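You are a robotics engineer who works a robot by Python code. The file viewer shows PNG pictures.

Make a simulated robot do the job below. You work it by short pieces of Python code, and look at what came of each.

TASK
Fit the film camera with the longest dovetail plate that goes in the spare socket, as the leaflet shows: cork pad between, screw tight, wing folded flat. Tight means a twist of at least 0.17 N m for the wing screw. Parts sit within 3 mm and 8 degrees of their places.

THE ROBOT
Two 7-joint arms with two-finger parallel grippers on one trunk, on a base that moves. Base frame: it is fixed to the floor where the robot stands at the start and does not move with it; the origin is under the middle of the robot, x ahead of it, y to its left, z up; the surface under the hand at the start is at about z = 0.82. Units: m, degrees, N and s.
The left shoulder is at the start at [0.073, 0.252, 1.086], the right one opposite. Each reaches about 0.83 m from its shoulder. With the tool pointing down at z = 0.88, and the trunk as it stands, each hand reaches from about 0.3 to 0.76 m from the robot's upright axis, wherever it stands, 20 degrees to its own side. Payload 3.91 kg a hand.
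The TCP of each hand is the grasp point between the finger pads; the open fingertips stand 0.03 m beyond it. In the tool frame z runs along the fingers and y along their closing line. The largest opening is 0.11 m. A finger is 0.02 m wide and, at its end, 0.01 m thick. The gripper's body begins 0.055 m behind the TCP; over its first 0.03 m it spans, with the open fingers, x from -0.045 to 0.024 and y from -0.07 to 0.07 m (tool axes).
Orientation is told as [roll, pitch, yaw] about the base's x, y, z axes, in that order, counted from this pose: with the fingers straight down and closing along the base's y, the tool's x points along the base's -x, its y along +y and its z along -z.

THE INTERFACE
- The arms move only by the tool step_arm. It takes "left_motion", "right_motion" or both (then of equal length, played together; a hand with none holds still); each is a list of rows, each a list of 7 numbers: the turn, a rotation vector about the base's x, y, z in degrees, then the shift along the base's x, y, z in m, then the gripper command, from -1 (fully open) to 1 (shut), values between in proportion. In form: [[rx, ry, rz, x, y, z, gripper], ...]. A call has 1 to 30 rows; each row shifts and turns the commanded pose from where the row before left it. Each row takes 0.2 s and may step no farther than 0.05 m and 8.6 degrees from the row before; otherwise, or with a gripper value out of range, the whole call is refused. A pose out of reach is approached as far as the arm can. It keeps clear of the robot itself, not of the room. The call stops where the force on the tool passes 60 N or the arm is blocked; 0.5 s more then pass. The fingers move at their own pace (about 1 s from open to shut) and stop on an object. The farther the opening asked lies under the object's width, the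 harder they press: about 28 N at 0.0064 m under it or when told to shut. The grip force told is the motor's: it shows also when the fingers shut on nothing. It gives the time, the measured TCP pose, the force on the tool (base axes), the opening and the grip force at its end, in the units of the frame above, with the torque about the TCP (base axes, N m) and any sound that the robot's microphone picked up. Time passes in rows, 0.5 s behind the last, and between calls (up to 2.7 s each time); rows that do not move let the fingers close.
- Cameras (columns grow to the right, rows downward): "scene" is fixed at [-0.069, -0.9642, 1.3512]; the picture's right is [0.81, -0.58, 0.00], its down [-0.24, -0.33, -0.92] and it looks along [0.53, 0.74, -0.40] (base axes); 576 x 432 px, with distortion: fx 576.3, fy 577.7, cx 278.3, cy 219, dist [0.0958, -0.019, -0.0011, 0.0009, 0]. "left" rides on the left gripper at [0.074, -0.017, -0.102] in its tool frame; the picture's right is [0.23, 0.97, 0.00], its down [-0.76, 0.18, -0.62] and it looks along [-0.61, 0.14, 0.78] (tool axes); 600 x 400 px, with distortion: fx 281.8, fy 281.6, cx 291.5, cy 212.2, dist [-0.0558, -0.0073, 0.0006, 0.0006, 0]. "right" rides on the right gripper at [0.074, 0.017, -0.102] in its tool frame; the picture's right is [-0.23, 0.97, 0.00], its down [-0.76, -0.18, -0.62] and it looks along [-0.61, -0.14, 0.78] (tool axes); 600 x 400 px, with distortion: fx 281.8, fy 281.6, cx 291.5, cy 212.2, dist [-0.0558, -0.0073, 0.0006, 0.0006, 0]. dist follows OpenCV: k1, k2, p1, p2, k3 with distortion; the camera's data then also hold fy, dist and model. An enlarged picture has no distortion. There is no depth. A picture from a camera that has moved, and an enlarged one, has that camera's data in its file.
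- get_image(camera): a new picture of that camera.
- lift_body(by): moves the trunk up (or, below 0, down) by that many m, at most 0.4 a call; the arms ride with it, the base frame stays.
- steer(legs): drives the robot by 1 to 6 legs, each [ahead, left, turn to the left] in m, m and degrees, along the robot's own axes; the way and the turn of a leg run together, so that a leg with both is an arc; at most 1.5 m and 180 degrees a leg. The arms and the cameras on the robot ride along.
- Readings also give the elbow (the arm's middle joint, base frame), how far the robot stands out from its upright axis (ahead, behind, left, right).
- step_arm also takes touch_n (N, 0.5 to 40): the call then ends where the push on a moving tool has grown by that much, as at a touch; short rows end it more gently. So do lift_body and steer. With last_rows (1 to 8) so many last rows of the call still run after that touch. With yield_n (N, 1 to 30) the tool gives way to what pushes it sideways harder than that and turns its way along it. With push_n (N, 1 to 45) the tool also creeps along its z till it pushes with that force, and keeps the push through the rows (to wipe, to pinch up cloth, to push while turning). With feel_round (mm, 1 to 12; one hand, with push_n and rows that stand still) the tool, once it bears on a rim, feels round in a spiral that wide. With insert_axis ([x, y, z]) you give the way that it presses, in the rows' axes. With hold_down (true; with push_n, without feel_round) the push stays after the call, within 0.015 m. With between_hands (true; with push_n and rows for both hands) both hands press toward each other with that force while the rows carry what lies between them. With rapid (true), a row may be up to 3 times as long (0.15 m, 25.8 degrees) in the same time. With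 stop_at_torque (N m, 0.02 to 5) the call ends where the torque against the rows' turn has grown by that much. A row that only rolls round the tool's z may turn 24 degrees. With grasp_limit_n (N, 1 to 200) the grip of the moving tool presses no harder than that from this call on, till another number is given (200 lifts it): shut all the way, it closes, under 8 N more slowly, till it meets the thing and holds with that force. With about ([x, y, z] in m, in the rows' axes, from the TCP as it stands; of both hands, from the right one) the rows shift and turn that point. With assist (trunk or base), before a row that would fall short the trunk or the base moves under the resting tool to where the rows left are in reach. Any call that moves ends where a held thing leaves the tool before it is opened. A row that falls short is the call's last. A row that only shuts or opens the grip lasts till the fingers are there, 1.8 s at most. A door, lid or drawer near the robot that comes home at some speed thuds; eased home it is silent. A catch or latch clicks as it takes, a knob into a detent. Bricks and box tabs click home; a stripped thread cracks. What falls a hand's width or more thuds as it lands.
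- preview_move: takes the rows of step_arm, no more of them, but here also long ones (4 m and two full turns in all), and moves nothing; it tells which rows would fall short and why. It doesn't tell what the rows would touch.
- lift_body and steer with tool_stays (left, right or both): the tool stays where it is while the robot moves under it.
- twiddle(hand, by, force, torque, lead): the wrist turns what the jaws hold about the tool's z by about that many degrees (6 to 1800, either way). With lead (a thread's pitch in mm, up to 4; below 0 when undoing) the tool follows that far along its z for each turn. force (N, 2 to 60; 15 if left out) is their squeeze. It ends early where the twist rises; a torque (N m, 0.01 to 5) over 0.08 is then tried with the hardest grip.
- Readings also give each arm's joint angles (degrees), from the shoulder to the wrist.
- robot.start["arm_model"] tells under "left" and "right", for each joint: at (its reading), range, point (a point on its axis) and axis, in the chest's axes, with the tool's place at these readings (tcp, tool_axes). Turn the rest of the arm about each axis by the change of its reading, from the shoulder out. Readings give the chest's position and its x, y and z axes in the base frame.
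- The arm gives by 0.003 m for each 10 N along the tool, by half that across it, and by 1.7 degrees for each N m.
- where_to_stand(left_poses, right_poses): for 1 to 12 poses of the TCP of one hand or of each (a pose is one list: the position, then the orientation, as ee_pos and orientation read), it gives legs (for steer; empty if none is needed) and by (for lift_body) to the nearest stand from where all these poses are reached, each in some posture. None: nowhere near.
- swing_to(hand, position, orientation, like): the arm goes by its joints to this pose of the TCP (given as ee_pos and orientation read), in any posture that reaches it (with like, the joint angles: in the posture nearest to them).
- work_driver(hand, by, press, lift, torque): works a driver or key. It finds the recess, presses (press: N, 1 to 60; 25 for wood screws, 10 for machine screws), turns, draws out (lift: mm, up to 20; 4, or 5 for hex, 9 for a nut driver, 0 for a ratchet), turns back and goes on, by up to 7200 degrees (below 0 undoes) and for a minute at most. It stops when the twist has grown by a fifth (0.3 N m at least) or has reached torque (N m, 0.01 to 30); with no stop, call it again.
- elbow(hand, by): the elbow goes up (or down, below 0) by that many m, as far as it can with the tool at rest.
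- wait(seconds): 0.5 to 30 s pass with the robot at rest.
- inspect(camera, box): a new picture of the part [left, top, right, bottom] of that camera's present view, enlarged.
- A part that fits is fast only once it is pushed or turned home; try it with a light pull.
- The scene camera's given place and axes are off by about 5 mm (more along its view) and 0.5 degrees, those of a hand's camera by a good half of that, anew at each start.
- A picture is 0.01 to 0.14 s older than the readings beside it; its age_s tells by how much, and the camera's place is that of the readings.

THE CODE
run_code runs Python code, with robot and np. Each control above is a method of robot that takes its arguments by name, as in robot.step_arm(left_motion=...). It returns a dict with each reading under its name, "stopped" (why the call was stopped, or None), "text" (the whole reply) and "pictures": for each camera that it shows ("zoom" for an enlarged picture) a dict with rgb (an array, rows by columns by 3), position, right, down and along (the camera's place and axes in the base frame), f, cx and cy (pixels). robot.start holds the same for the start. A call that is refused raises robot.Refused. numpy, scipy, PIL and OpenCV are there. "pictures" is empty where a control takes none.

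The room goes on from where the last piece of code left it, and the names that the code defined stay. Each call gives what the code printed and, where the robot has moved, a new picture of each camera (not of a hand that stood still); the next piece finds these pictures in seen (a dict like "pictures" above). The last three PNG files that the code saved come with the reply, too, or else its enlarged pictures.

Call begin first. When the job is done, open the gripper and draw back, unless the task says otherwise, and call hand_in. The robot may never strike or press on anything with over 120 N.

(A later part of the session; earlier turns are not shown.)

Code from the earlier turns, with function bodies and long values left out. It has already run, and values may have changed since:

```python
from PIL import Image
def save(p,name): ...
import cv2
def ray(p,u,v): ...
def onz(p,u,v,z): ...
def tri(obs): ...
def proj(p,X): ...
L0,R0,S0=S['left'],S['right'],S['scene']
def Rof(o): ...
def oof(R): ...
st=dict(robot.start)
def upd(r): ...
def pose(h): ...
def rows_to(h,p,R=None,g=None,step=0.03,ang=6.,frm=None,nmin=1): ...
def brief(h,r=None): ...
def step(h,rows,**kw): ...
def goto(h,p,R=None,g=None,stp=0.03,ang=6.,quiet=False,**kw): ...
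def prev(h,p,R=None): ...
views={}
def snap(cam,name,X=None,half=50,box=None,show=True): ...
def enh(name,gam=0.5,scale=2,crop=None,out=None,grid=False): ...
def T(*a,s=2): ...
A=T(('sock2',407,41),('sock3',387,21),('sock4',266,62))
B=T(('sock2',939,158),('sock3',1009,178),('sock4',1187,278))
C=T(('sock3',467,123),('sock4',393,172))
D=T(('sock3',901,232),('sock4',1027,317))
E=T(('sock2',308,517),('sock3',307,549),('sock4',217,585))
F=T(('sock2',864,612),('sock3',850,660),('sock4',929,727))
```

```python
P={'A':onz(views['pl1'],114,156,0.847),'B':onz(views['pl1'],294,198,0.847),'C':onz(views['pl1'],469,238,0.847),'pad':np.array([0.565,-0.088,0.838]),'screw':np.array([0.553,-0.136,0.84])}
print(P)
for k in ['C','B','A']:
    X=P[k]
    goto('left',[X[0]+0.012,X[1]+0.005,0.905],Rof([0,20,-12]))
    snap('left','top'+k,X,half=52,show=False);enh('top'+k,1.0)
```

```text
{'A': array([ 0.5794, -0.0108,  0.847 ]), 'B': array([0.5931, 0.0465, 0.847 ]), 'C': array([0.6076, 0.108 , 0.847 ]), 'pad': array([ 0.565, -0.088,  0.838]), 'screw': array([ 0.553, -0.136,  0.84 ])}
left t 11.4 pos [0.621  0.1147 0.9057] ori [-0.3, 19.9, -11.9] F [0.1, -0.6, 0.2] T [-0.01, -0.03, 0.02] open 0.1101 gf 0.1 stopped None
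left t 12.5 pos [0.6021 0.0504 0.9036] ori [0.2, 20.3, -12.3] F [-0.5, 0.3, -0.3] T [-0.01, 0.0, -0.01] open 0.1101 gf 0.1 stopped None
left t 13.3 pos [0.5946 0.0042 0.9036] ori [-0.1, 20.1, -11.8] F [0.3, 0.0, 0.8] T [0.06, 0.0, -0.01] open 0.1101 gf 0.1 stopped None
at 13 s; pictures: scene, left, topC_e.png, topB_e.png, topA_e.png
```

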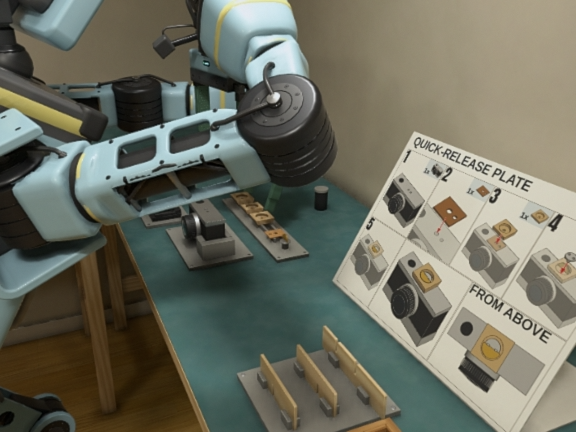

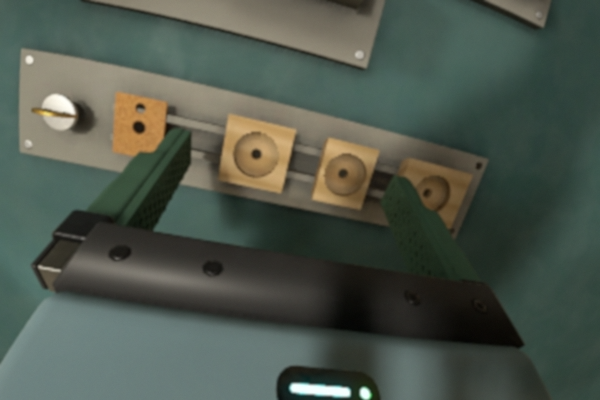

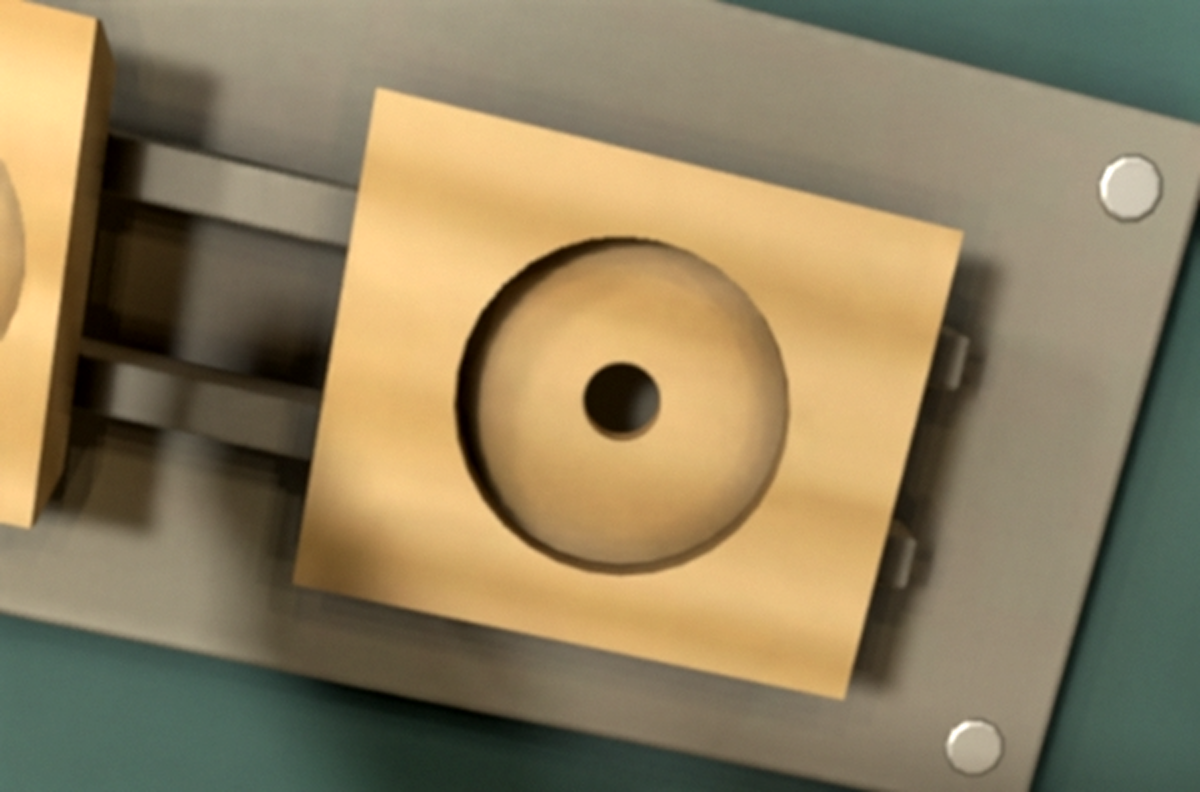

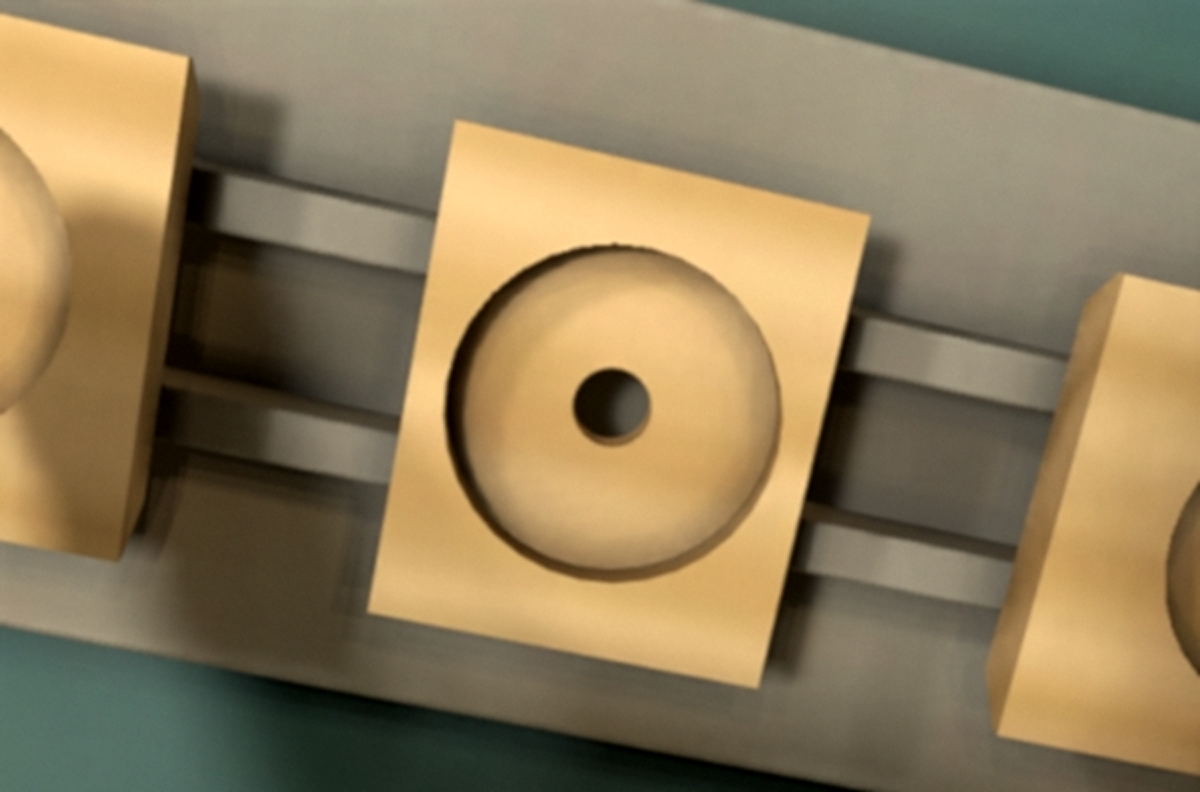

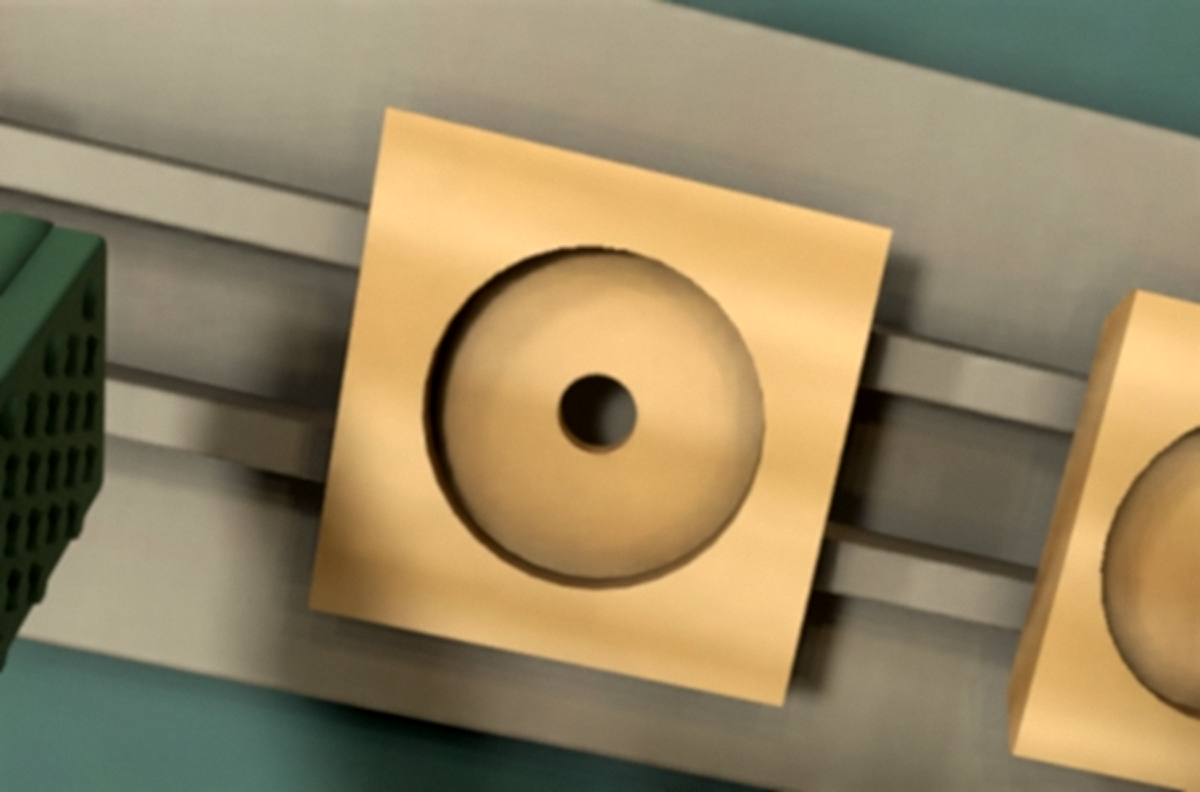

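```python
def Z(n,u,v,z,s=2): return onz(views[n],(u+.5)/s-.5,(v+.5)/s-.5,z)
print(T(('topA',891,230),('topB',190,57),('pl1',376,223)),T(('topA',783,706),('topB',120,560),('pl1',344,474)))
print(T(('topB',870,214),('topC',98,19),('pl1',710,303)),T(('topB',759,688),('topC',32,527),('pl1',660,538)))
for n,c in (('topA',[(388,107),(891,230),(783,706),(309,608)]),('topB',[(456,120),(870,214),(759,688),(367,611)]),('topC',[(377,88),(963,232),(845,699),(293,583)])):
    Q=np.array([Z(n,u,v,0.848) for u,v in c]);print(n,Q.mean(0),[round(np.linalg.norm(Q[i]-Q[(i+1)%4])*1000,1) for i in range(4)],np.degrees(np.arctan2(*(Q[1]-Q[0]+Q[2]-Q[3])[:2])))
upd(robot.wait(seconds=1));brief('left')
print(views['topA']['position'],pose('left')[0]+pose('left')[1]@np.array([0.0719,-0.018,-0.0994]))
print(st['text'])
```

```text
(array([0.5659, 0.0133, 0.8413]), [0.15, 0.68, 0.6]) (array([0.6068, 0.0042, 0.8419]), [0.09, 0.76, 0.67])
(array([0.5783, 0.0684, 0.8412]), [0.66, 0.16, 0.79]) (array([0.6192, 0.0593, 0.8419]), [0.63, 0.23, 0.78])
topA [ 0.581  -0.0115  0.848 ] [np.float64(40.3), np.float64(40.4), np.float64(40.4), np.float64(40.4)] 12.642454240648027
topB [0.594  0.0472 0.848 ] [np.float64(33.7), np.float64(40.6), np.float64(34.0), np.float64(40.5)] 12.589247050276411
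topC [0.6083 0.1099 0.848 ] [np.float64(47.9), np.float64(40.3), np.float64(48.1), np.float64(40.3)] 12.709789858818095
left t 14.3 pos [0.5947 0.0039 0.9037] ori [-0.2, 19.9, -11.9] F [0.2, -0.2, -0.1] T [-0.01, -0.04, -0.01] open 0.1101 gf 0.1 stopped None
[ 0.5581 -0.0038  1.0226] [ 0.558  -0.0064  1.0217]
time: 14.3
left_ee_pos: [0.5947, 0.0039, 0.9037]
left_orientation: [-0.2, 19.9, -11.9]
left_force: [0.2, -0.2, -0.1]
left_mean force: [0.03, 0.15, 0.05]
left_ft_torque: [-0.01, -0.04, -0.01]
left_opening: 0.1101
left_grasp_force: 0.1
left_joint angles: [121.8, -14.3, -96.9, 20.5, -74.9, 106.8, -156.2]
left_elbow: [0.3872, 0.1409, 1.0856]
right_ee_pos: [0.3829, -0.2017, 1.1269]
right_orientation: [0.0, 0.0, 0.1]
right_force: [-0.4, 0.0, 0.2]
right_mean force: [-0.01, -0.24, -0.03]
right_ft_torque: [-0.03, -0.02, -0.02]
right_opening: 0.11
right_grasp_force: 0.0
right_joint angles: [140.5, 45.3, -69.1, 116.3, -59.9, 113.4, -100.0]
right_elbow: [0.3059, -0.47, 1.1805]
trunk travel left (down, up): [-0.349, 0.165]
robot x, y, heading: [0.0024, -0.0023, 0.0]
stands out: [0.719, 0.306, 0.319, 0.541]
chest position: [0.0569, 0.0, 1.0953]
chest axes: [[0.859, 0.0, -0.5121], [0.0, 1.0, 0.0], [0.5121, 0.0, 0.859]]
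at 14 s; pictures: scene
```

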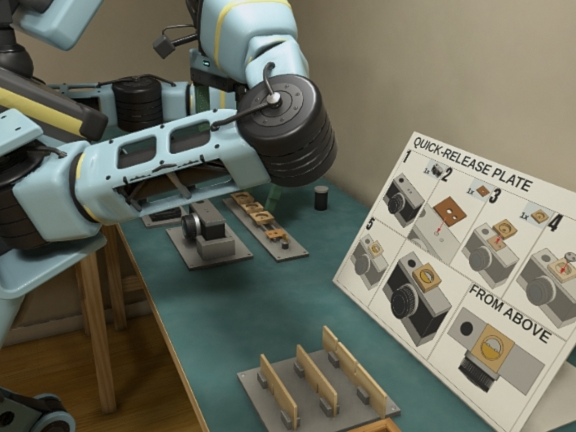

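```python
def campose(h,p):
    """tool pose implied by a picture's camera data"""
    Rc=np.stack([p['right'],p['down'],p['along']],1)
    return np.array(p['position']),Rc
def chk(h):
    r=robot.get_image(camera=h);p=r['pictures'][h]
    if h+'_ee_pos' in r: upd(r)
    pos,R=pose(h);c,Rc=campose(h,p)
    print('mount',R.T@(c-pos),(R.T@Rc).T.ravel())
    return r
r=chk('left');print(r.keys())
for tp in ([0.58,0.06,0.96],[0.55,0.10,0.97],[0.52,0.12,0.97],[0.52,0.12,0.98],[0.52,0.12,0.99]):
    goto('left',tp,Rof([0,15,-12]));chk('left')
```

```text
mount [ 0.0726 -0.0156 -0.1002] [ 0.2283  0.9736 -0.002  -0.7632  0.1777 -0.6214 -0.6046  0.1433  0.7835]
dict_keys(['stopped', 'text', 'taken', 'pictures'])
left t 15.4 pos [0.5775 0.0613 0.9611] ori [-0.1, 15.1, -11.9] F [0.6, -0.4, 0.1] T [0.02, -0.02, 0.03] open 0.1101 gf 0.1 stopped None
mount [ 0.0734 -0.0164 -0.1025] [ 0.2263  0.974  -0.0018 -0.7627  0.176  -0.6223 -0.6059  0.1421  0.7829]
left t 16.3 pos [0.5514 0.1    0.97  ] ori [0.1, 14.9, -11.9] F [-0.1, 0.4, 0.0] T [-0.02, -0.02, 0.03] open 0.1101 gf 0.0 stopped None
mount [ 0.0718 -0.0179 -0.102 ] [ 0.2272  0.9739 -0.0004 -0.7615  0.1774 -0.6235 -0.6072  0.1419  0.7819]
left t 17.2 pos [0.5201 0.1187 0.9718] ori [0.1, 14.8, -11.9] F [0.2, 0.4, 0.0] T [0.0, 0.01, 0.02] open 0.1101 gf 0.1 stopped None
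mount [ 0.0724 -0.0159 -0.1021] [ 0.2269  0.9739  0.0031 -0.7625  0.1797 -0.6216 -0.606   0.1386  0.7833]
left t 17.9 pos [0.5214 0.1204 0.9788] ori [0.1, 15.0, -11.9] F [0.4, -0.1, -0.3] T [0.03, 0.02, 0.02] open 0.1101 gf 0.0 stopped None
mount [ 0.0726 -0.0167 -0.1024] [ 0.228   0.9737  0.002  -0.7609  0.1795 -0.6236 -0.6075  0.1406  0.7818]
left t 18.5 pos [0.5191 0.1186 0.9886] ori [0.0, 15.0, -12.4] F [-0.3, 0.2, -0.4] T [0.0, 0.01, 0.01] open 0.1101 gf 0.0 stopped None
mount [ 0.0717 -0.0151 -0.101 ] [ 0.2263  0.974  -0.0023 -0.761   0.1753 -0.6248 -0.608   0.1431  0.781 ]
at 19 s; pictures: scene, left
```

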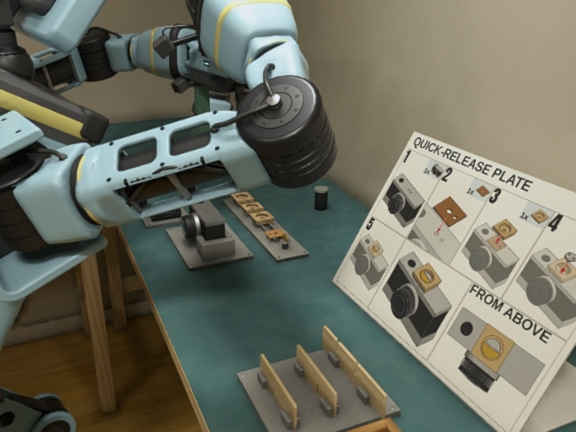

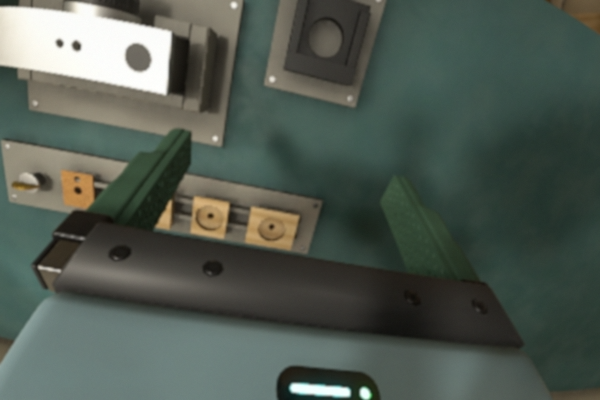

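```python
for d in ([-0.01,0,0],[-0.01,0,0],[0,0,0.01],[0,0,0.01],[0,0.01,0],[0,-0.01,0],[0,0,0],[0,0,0]):
    r=step('left',[[0,0,0,*d,-1],[0,0,0,0,0,0,-1]])
    p=r['pictures']['left'];print(d,np.array(r['left_ee_pos']),r['left_orientation'],p['position'],p['along'],r['left_joint angles'])
```

```text
Traceback (most recent call last):
  File "code14", line 4, in <module>
    p=r['pictures']['left'];print(d,np.array(r['left_ee_pos']),r['left_orientation'],p['position'],p['along'],r['left_joint angles'])
      ~~~~~~~~~~~~~^^^^^^^^
KeyError: 'left'
at 19 s; pictures: scene, left
```

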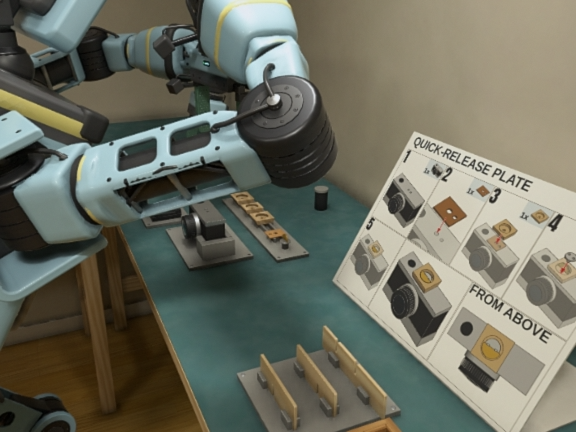

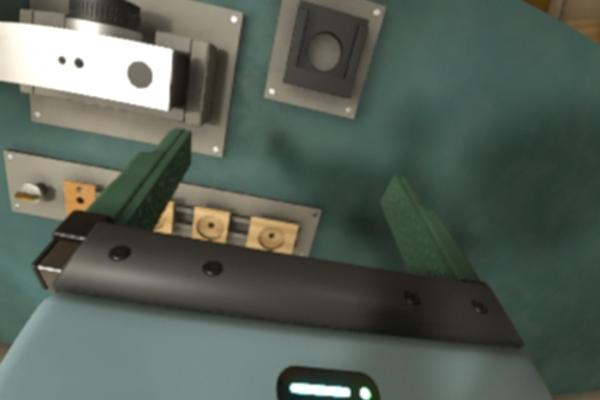

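```python
print(r['pictures'].keys())
for d in ([0,0,0],[-0.01,0,0],[-0.01,0,0],[0,0,0.01],[0,0,0.01],[0,0.01,0],[0,-0.01,0],[0,0,0],[0,0,0]):
    r=step('left',[[0,0,0,*d,-1],[0,0,0,0,0,0,-1]])
    p=robot.get_image(camera='left')['pictures']['left'];print(d,np.array(r['left_ee_pos']),r['left_orientation'],p['position'],p['along'],r['left_joint angles'])
```

```text
dict_keys([])
[0, 0, 0] [0.5081 0.12   0.9884] [0.0, 15.0, -12.4] [0.4617 0.1146 1.1063] [ 0.4049  0.0561 -0.9126] [134.8, 24.4, -94.8, 85.4, -66.2, 102.0, -130.4]
[-0.01, 0, 0] [0.4981 0.1211 0.9897] [0.0, 15.0, -12.4] [0.4516 0.1136 1.1072] [ 0.4053  0.0561 -0.9125] [135.0, 25.5, -94.4, 88.1, -65.8, 101.7, -128.7]
[-0.01, 0, 0] [0.4882 0.1207 0.9895] [0.0, 15.0, -12.4] [0.4419 0.1139 1.1068] [ 0.4047  0.0572 -0.9127] [135.0, 26.4, -94.1, 90.8, -65.5, 101.2, -126.9]
[0, 0, 0.01] [0.4888 0.1208 0.9982] [0.0, 15.0, -12.4] [0.4414 0.1133 1.1149] [ 0.407   0.0558 -0.9118] [135.7, 26.3, -93.5, 90.3, -64.9, 102.2, -126.9]
[0, 0, 0.01] [0.4885 0.1215 1.008 ] [0.1, 15.1, -12.5] [0.4422 0.1133 1.1238] [ 0.405   0.0555 -0.9126] [136.4, 26.1, -93.0, 89.7, -64.2, 103.2, -126.9]
[0, 0.01, 0] [0.4875 0.131  1.0078] [0.0, 15.0, -12.4] [0.4413 0.1235 1.1245] [ 0.4054  0.0539 -0.9125] [136.3, 27.7, -92.8, 90.7, -64.5, 103.5, -127.5]
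[0, -0.01, 0] [0.4888 0.1211 1.009 ] [0.1, 15.1, -12.5] [0.4408 0.1131 1.1251] [ 0.4032  0.0562 -0.9134] [136.3, 26.1, -92.6, 89.9, -64.3, 103.5, -126.7]
[0, 0, 0] [0.4889 0.1216 1.0091] [0.0, 15.0, -12.5] [0.441  0.1131 1.1258] [ 0.4051  0.057  -0.9124] [136.3, 26.2, -92.6, 89.9, -64.3, 103.4, -126.7]
[0, 0, 0] [0.4888 0.1208 1.0101] [0.0, 15.0, -12.4] [0.4411 0.1132 1.1257] [ 0.405   0.0571 -0.9125] [136.3, 26.2, -92.6, 89.9, -64.3, 103.4, -126.7]
at 25 s; pictures: scene, left
```

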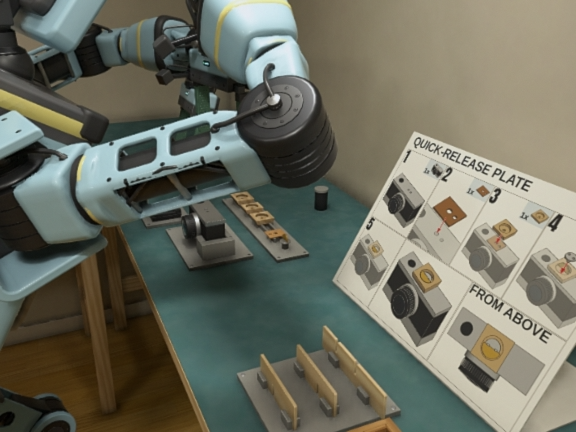

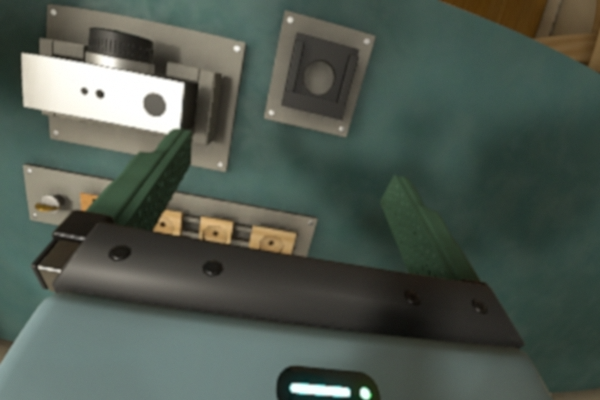

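```python
import time
goto('left',[0.46,0.22,1.02],Rof([0,10,-12]))
prev('right',[0.55,-0.115,0.96],Rof([0,10,-12]))
goto('right',[0.50,-0.115,1.02],Rof([0,5,-12]))
goto('right',[0.565,-0.115,0.91],Rof([0,15,-12]))
t=time.time()
snap('right','pad1',P['pad'],half=40,show=False);enh('pad1',1.0)
snap('right','scr1',P['screw'],half=34,show=False);enh('scr1',0.8)
print(time.time()-t)
```

```text
left t 25.9 pos [0.4622 0.2171 1.0188] ori [0.0, 10.1, -12.0] F [-0.5, -0.5, 0.4] T [0.0, -0.01, 0.01] open 0.1101 gf 0.0 stopped None
every row is in reach
right t 27.8 pos [ 0.5023 -0.1163  1.0166] ori [-0.3, 5.0, -11.9] F [1.1, 0.4, 0.4] T [0.02, -0.01, 0.03] open 0.11 gf 0.1 stopped None
right t 29.2 pos [ 0.5626 -0.1131  0.912 ] ori [0.4, 15.1, -12.1] F [0.1, 0.5, 0.0] T [0.0, 0.02, 0.02] open 0.11 gf 0.1 stopped None
4.617624759674072
at 29 s; pictures: scene, right, left, pad1_e.png, scr1_e.png
```

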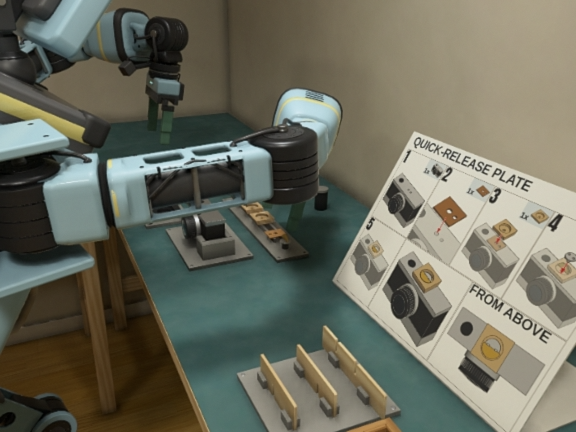

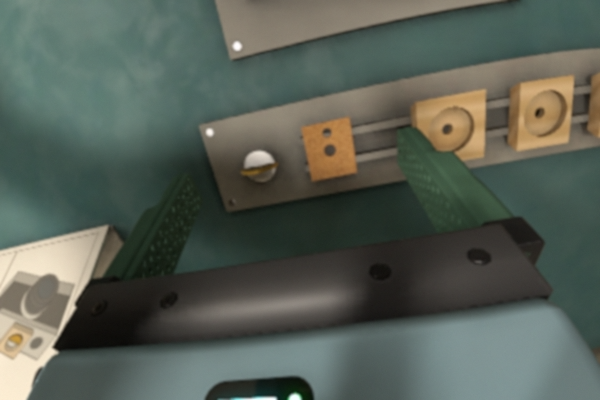

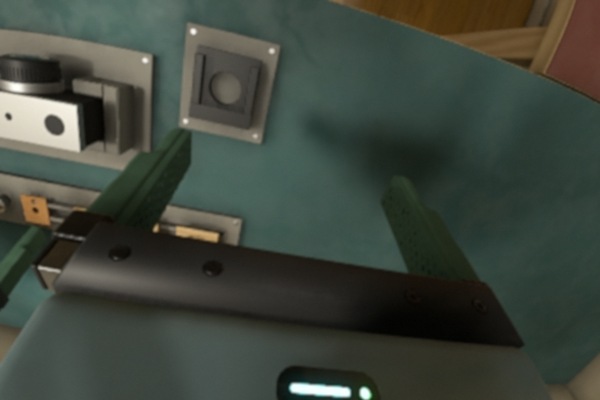

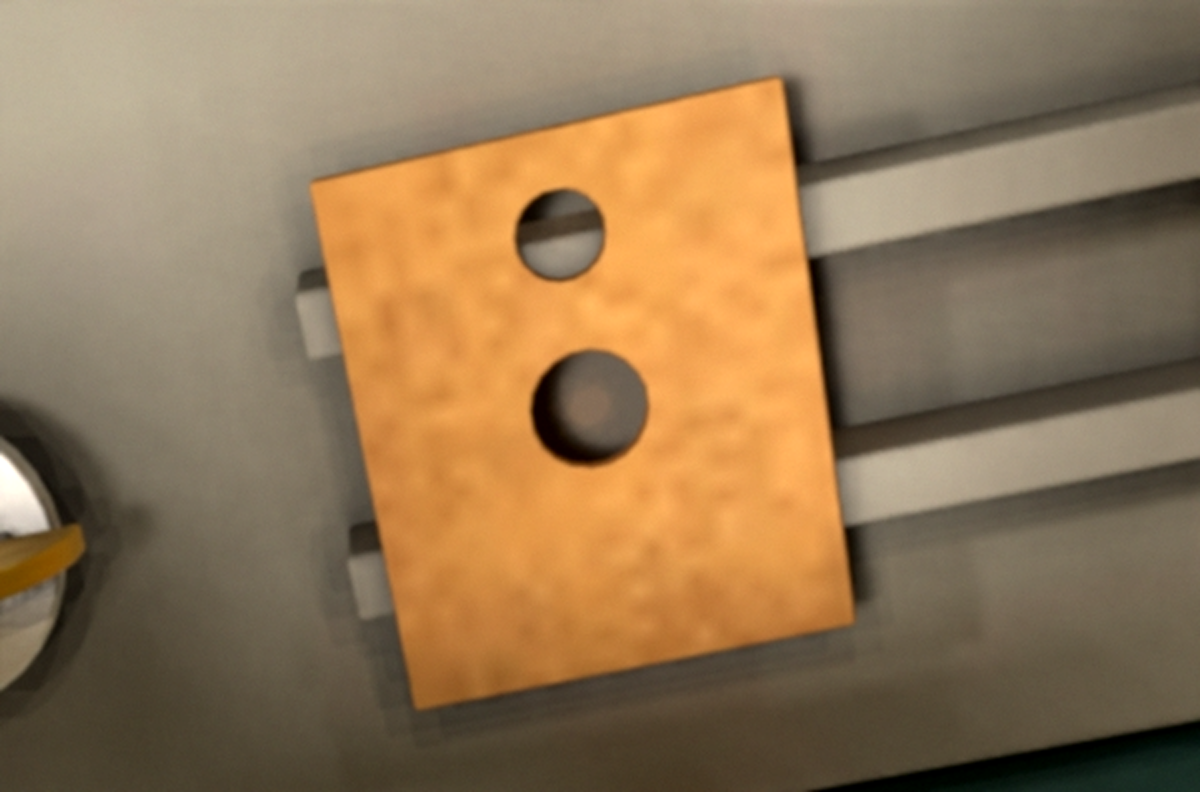

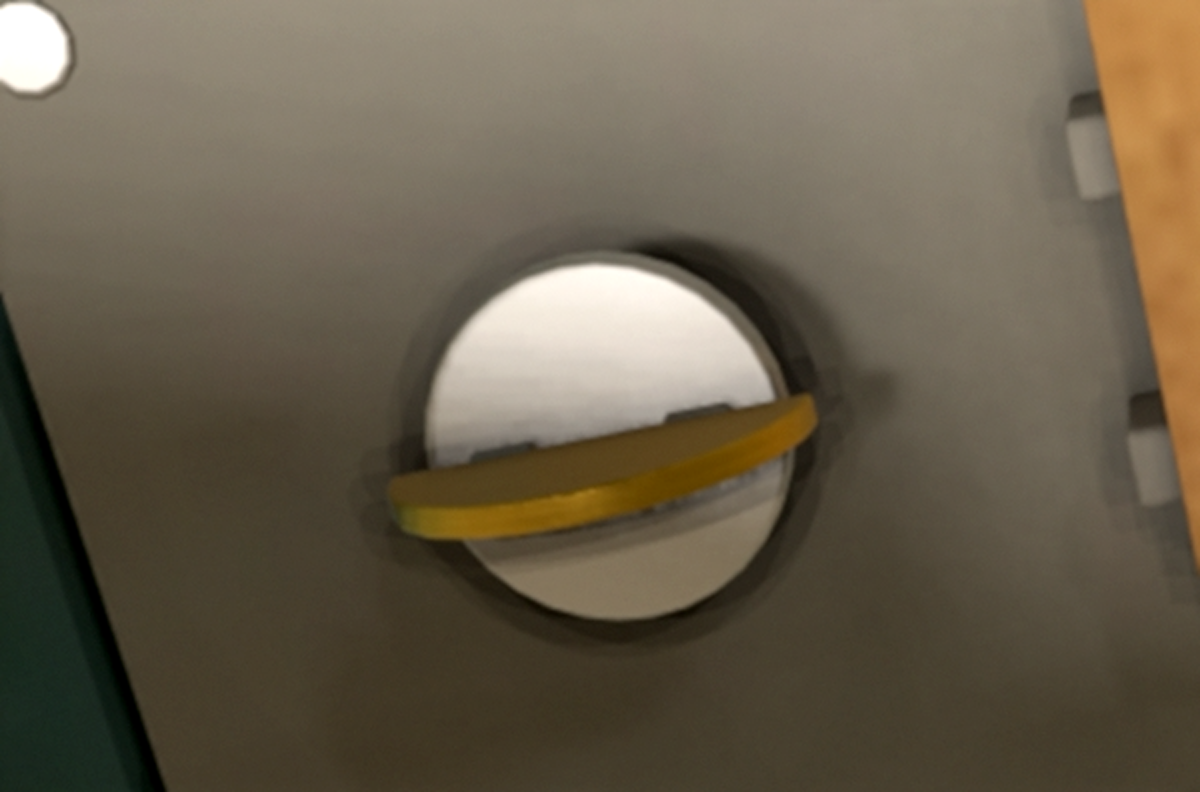

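```python
goto('right',[0.55,-0.125,0.89],Rof([0,-20,-12]))
snap('right','pad2',P['pad'],half=40,show=False);enh('pad2',0.8)
snap('right','scr2',P['screw'],half=34,show=False);enh('scr2',0.7)
snap('right','A2',P['A'],half=45,show=False);enh('A2',0.7)
print(st['right_joint angles'])
prev('right',[0.55,-0.15,0.90],Rof([0,-25,78]))
```

```text
right t 31.0 pos [ 0.5498 -0.1264  0.8908] ori [-0.2, -20.3, -12.1] F [-0.3, -0.7, 0.3] T [-0.01, 0.01, 0.01] open 0.11 gf 0.0 stopped None
[128.2, 30.9, -99.7, 106.2, -106.5, 82.0, -90.4]
right hand would fall short: row 10, 11, 12 (row 10: joint 7 at its end (1 is at the shoulder); short by 0.003 m and 8.0 degrees; another posture of the arm reaches the last pose; with assist the robot looks for a place from which the rows are in reach)
at 31 s; pictures: scene, right, pad2_e.png, scr2_e.png, A2_e.png
```

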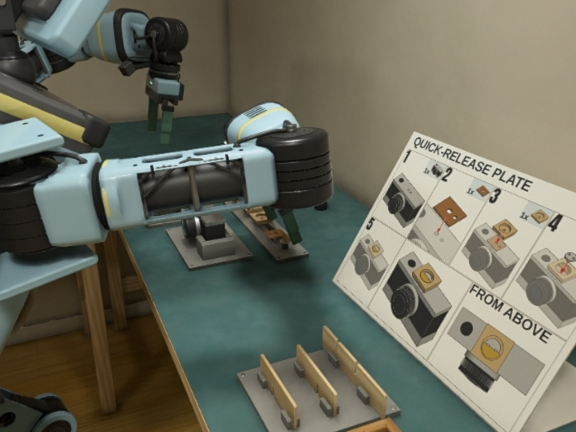

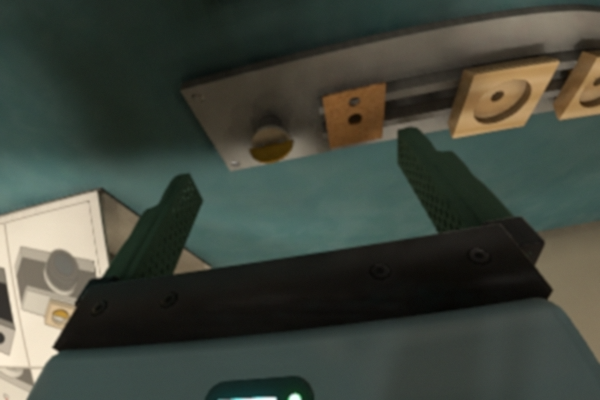

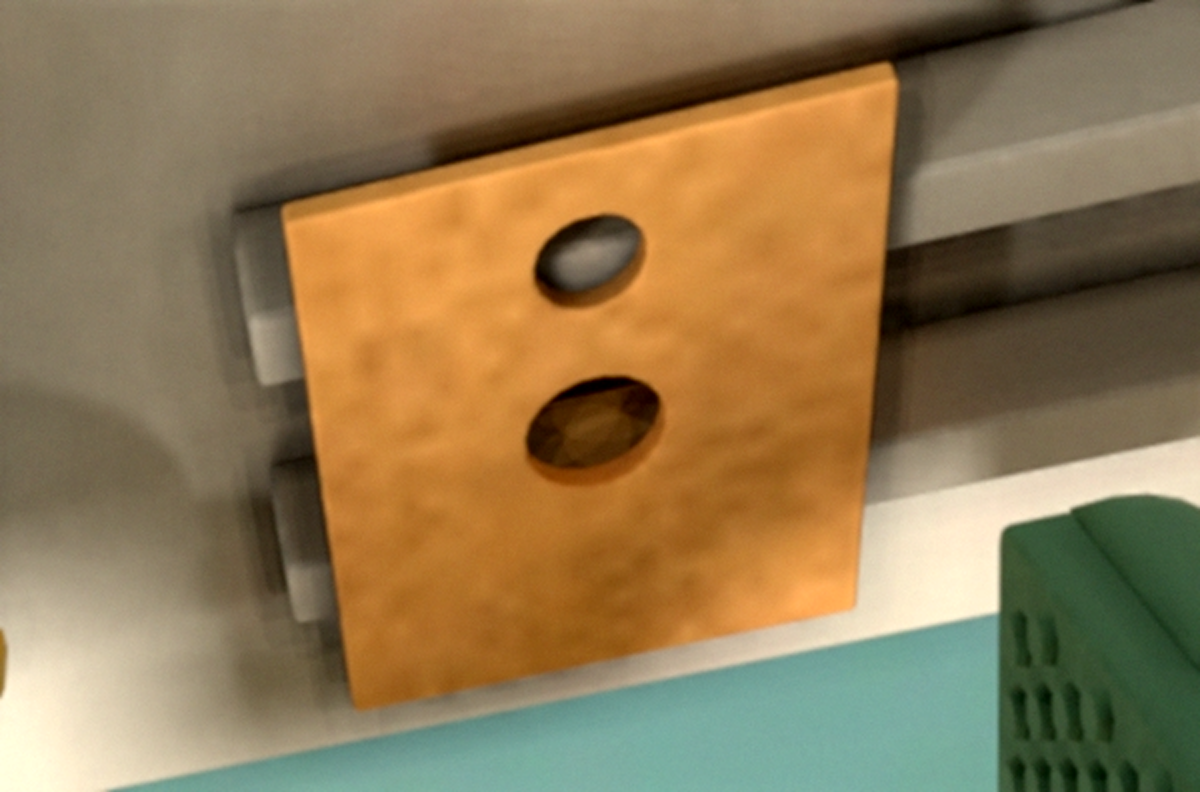

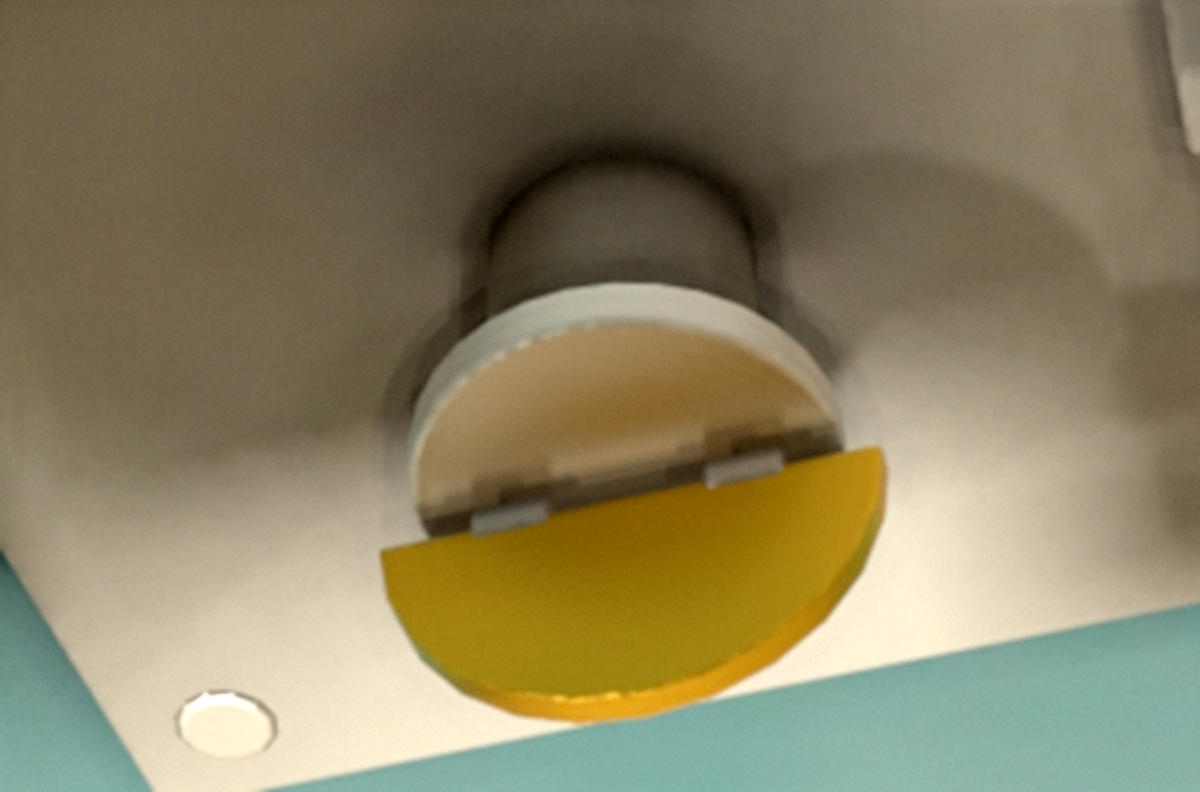

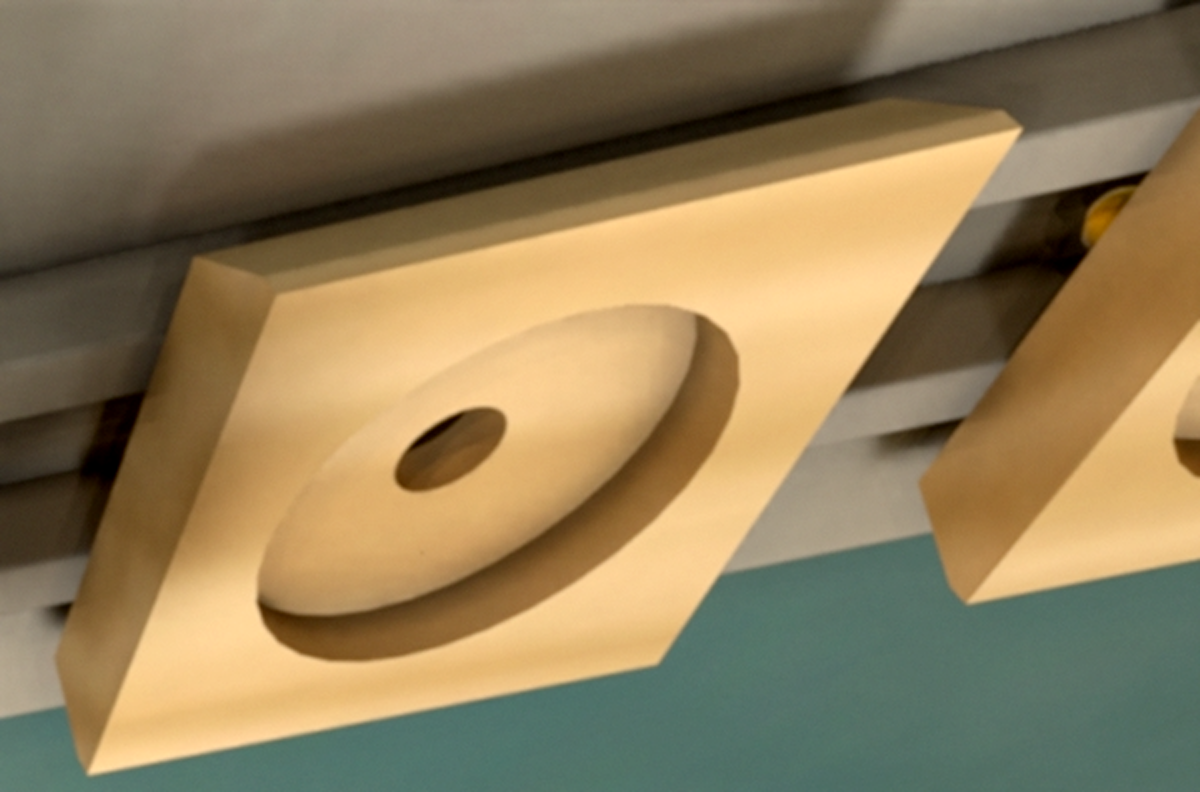

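```python
from scipy import ndimage as ndi
from scipy.optimize import least_squares
import pickle
LM={}
def add(n,X,r): LM[n]=dict(X=np.array(X,float),r=r)
zb=0.826
for n,(u,v) in {'s1':(241,122),'s2':(333,143),'s3':(221,227),'s4':(311,243)}.items(): add(n,onz(views['sock1_full'],u,v,zb),0.0027)
for n,(u,v) in {'t1':(29,60),'t2':(29,144),'t3':(480,166)}.items(): add(n,onz(views['topA_full'],u,v,zb),0.0027)
add('t4',Z('topC',974,747,zb),0.0027);add('t3',Z('topC',1130,188,zb),0.0027)
add('c4',onz(views['topA_full'],360,55,zb),0.0027);add('c2',onz(views['pad1_full'],237,46,zb),0.0027)
add('c3',onz(L0,267,45,zb),0.0027);add('c1',onz(R0,374,30,zb),0.0027)
add('H',[0.4424,-0.0186,0.894],0.003);add('h',[0.4407,-0.0292,0.894],0.0024);add('dot',[0.4522,0.023,0.894],0.0075)
add('Ar',Z('topA',594,417,0.8415),0.014);add('Br',Z('topB',613,412,0.8415),0.014);add('Cr',Z('topC',622,405,0.8415),0.014)
add('Ah',Z('topA',597,414,0.836),0.0033);add('Bh',Z('topB',612,407,0.836),0.0033);add('Ch',Z('topC',622,401,0.836),0.0033)
print(T(('pad1',589,408),('pad2',595,431)),T(('pad1',560,235),('pad2',590,261)))
add('pH',T(('pad1',589,408),('pad2',595,431))[0],0.0038);add('ph',T(('pad1',560,235),('pad2',590,261))[0],0.003)
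for k in LM: print(k,LM[k])
def grads(p,sig=1.2):
    if 'g' not in p:
        a=np.log(np.asarray(p['rgb']).astype(float)+25)
        p['g']=(ndi.gaussian_filter(a,(sig,sig,0),order=(0,1,0)),ndi.gaussian_filter(a,(sig,sig,0),order=(1,0,0)))
    return p['g']
def gn(p,pts,nr):
    gx,gy=grads(p);sh=pts.shape[:-1];q=pts.reshape(-1,2);n=np.broadcast_to(nr,pts.shape).reshape(-1,2);s=0
    for c in range(3):
        s=s+(ndi.map_coordinates(gx[...,c],[q[:,1],q[:,0]],order=1,cval=0)*n[:,0]+ndi.map_coordinates(gy[...,c],[q[:,1],q[:,0]],order=1,cval=0)*n[:,1])**2
    return np.sqrt(s/3).reshape(sh)
def peak(p,pts,nr,w):
    ts=np.arange(-w,w+.01,0.25)
    g=gn(p,pts[:,None,:]+ts[None,:,None]*nr[:,None,:],nr[:,None,:])
    i=g.argmax(1);ok=(i>0)&(i<len(ts)-1)
    m=g.max(1,keepdims=True);wgt=np.clip(g-0.75*m,0,None)*(np.abs(ts[None]-ts[i][:,None])<2)
    return (wgt*ts).sum(1)/(wgt.sum(1)+1e-12),m[:,0],ok
def circle(p,X,r,search=24,N=48,ax=None,scales=(0.9,1.0,1.1)):
    th=np.linspace(0,2*np.pi,N,endpoint=False)
    e1,e2=(np.array([1.,0,0]),np.array([0,1.,0])) if ax is None else ax
    c=proj(p,X)[0];E=proj(p,X+r*(np.outer(np.cos(th),e1)+np.outer(np.sin(th),e2)))-c
    tg=np.roll(E,-1,0)-np.roll(E,1,0);nr=np.stack([tg[:,1],-tg[:,0]],1);nr/=np.linalg.norm(nr,axis=1)[:,None];nr*=np.sign((nr*E).sum(1))[:,None]
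    g=np.arange(-search,search+.1,1.5);D=np.stack(np.meshgrid(g,g),-1).reshape(-1,2);best=(-1,)
    for s in scales:
        sc=np.sqrt(gn(p,c+D[:,None,:]+s*E[None],nr[None])).mean(1);i=sc.argmax()
        if sc[i]>best[0]: best=(sc[i],D[i],s)
    x=np.array([*best[1],best[2]])
    for w in (4,2.5,2.5):
        t,m,ok=peak(p,c+x[:2]+x[2]*E,nr,w);A=np.c_[nr,(nr*E).sum(1)];W=ok*(m>0.008)*1.
        if W.sum()<8: return None
        for it in range(5):
            dx=np.linalg.lstsq(A*W[:,None],t*W,rcond=None)[0];res=t-A@dx;W=ok*(m>0.008)/np.sqrt(1+(res/0.5)**2)
        x=x+dx
    inl=ok*(m>0.008)*(np.abs(res)<1.0)
    return dict(uv=c+x[:2],s=x[2],inl=inl.mean(),rms=float(np.sqrt(np.mean(res[inl]**2))) if inl.any() else 9,pts=c+x[:2]+x[2]*E,shift=x[:2])
def draw(p,res,name,scale=2):
    im=cv2.resize(np.asarray(p['rgb']).astype('uint8'),None,fx=scale,fy=scale,interpolation=cv2.INTER_CUBIC)
    for q in res:
        for u,v in q: cv2.circle(im,(int(round((u+.5)*scale-.5)),int(round((v+.5)*scale-.5))),1,(255,0,0),-1)
    Image.fromarray(im).save(name)
for vn,ks in (('topC',['t3','t4','Cr','Ch']),('pad2',['pH','ph']),('scr2',['t2'])):
    out=[]
    for k in ks:
        c=circle(views[vn],LM[k]['X'],LM[k]['r']);print(vn,k,{a:b for a,b in c.items() if a!='pts'});out.append(c['pts'])
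    draw(views[vn],out,'d_'+vn+'.png',1)
```

```text
(array([ 0.5651, -0.0884,  0.8401]), [0.09, 0.09]) (array([ 0.5535, -0.0859,  0.84  ]), [0.08, 0.08])
s1 {'X': array([0.3793, 0.1305, 0.826 ]), 'r': 0.0027}
s2 {'X': array([0.3954, 0.2039, 0.826 ]), 'r': 0.0027}
s3 {'X': array([0.4622, 0.1115, 0.826 ]), 'r': 0.0027}
s4 {'X': array([0.4786, 0.1859, 0.826 ]), 'r': 0.0027}
t1 {'X': array([ 0.5205, -0.1563,  0.826 ]), 'r': 0.0027}
t2 {'X': array([ 0.5736, -0.1674,  0.826 ]), 'r': 0.0027}
t3 {'X': array([0.5912, 0.1568, 0.826 ]), 'r': 0.0027}
t4 {'X': array([0.6445, 0.1448, 0.826 ]), 'r': 0.0027}
c4 {'X': array([0.519 , 0.0551, 0.826 ]), 'r': 0.0027}
c2 {'X': array([ 0.4798, -0.1176,  0.826 ]), 'r': 0.0027}
c3 {'X': array([0.4048, 0.0788, 0.826 ]), 'r': 0.0027}
c1 {'X': array([ 0.3659, -0.0928,  0.826 ]), 'r': 0.0027}
H {'X': array([ 0.4424, -0.0186,  0.894 ]), 'r': 0.003}
h {'X': array([ 0.4407, -0.0292,  0.894 ]), 'r': 0.0024}
dot {'X': array([0.4522, 0.023 , 0.894 ]), 'r': 0.0075}
Ar {'X': array([ 0.5814, -0.0119,  0.8415]), 'r': 0.014}
Br {'X': array([0.5947, 0.0473, 0.8415]), 'r': 0.014}
Cr {'X': array([0.6088, 0.1099, 0.8415]), 'r': 0.014}
Ah {'X': array([ 0.5818, -0.0119,  0.836 ]), 'r': 0.0033}
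Bh {'X': array([0.5951, 0.0474, 0.836 ]), 'r': 0.0033}
Ch {'X': array([0.6092, 0.11  , 0.836 ]), 'r': 0.0033}
pH {'X': array([ 0.5651, -0.0884,  0.8401]), 'r': 0.0038}
ph {'X': array([ 0.5535, -0.0859,  0.84  ]), 'r': 0.003}
topC t3 {'uv': array([564.1578,  93.1362]), 's': np.float64(0.9764659544130496), 'inl': np.float64(1.0), 'rms': 0.21413896496096094, 'shift': array([-0.6948, -0.6696])}
topC t4 {'uv': array([486.1832, 372.8032]), 's': np.float64(0.9875929717785492), 'inl': np.float64(1.0), 'rms': 0.2569263840099784, 'shift': array([-0.6405, -0.4683])}
topC Cr {'uv': array([311.4381, 204.6056]), 's': np.float64(1.0199228159283869), 'inl': np.float64(1.0), 'rms': 0.19171619257394767, 'shift': array([0.6064, 2.2953])}
topC Ch {'uv': array([310.6965, 200.2719]), 's': np.float64(0.9970594469106793), 'inl': np.float64(0.875), 'rms': 0.1768418826279748, 'shift': array([-0.1354, -0.0387])}
pad2 pH {'uv': array([297.0709, 215.8026]), 's': np.float64(1.047794322144167), 'inl': np.float64(0.9375), 'rms': 0.27007398192440996, 'shift': array([0.689 , 0.1834])}
pad2 ph {'uv': array([294.5233, 130.4694]), 's': np.float64(0.995959102067761), 'inl': np.float64(0.9791666666666666), 'rms': 0.30876452559638673, 'shift': array([ 0.5684, -0.1415])}
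Traceback (most recent call last):
  File "code18", line 61, in <module>
    c=circle(views[vn],LM[k]['X'],LM[k]['r']);print(vn,k,{a:b for a,b in c.items() if a!='pts'});out.append(c['pts'])
                                                                         ^^^^^^^
AttributeError: 'NoneType' object has no attribute 'items'
at 31 s; pictures: d_topC.png, d_pad2.png
```

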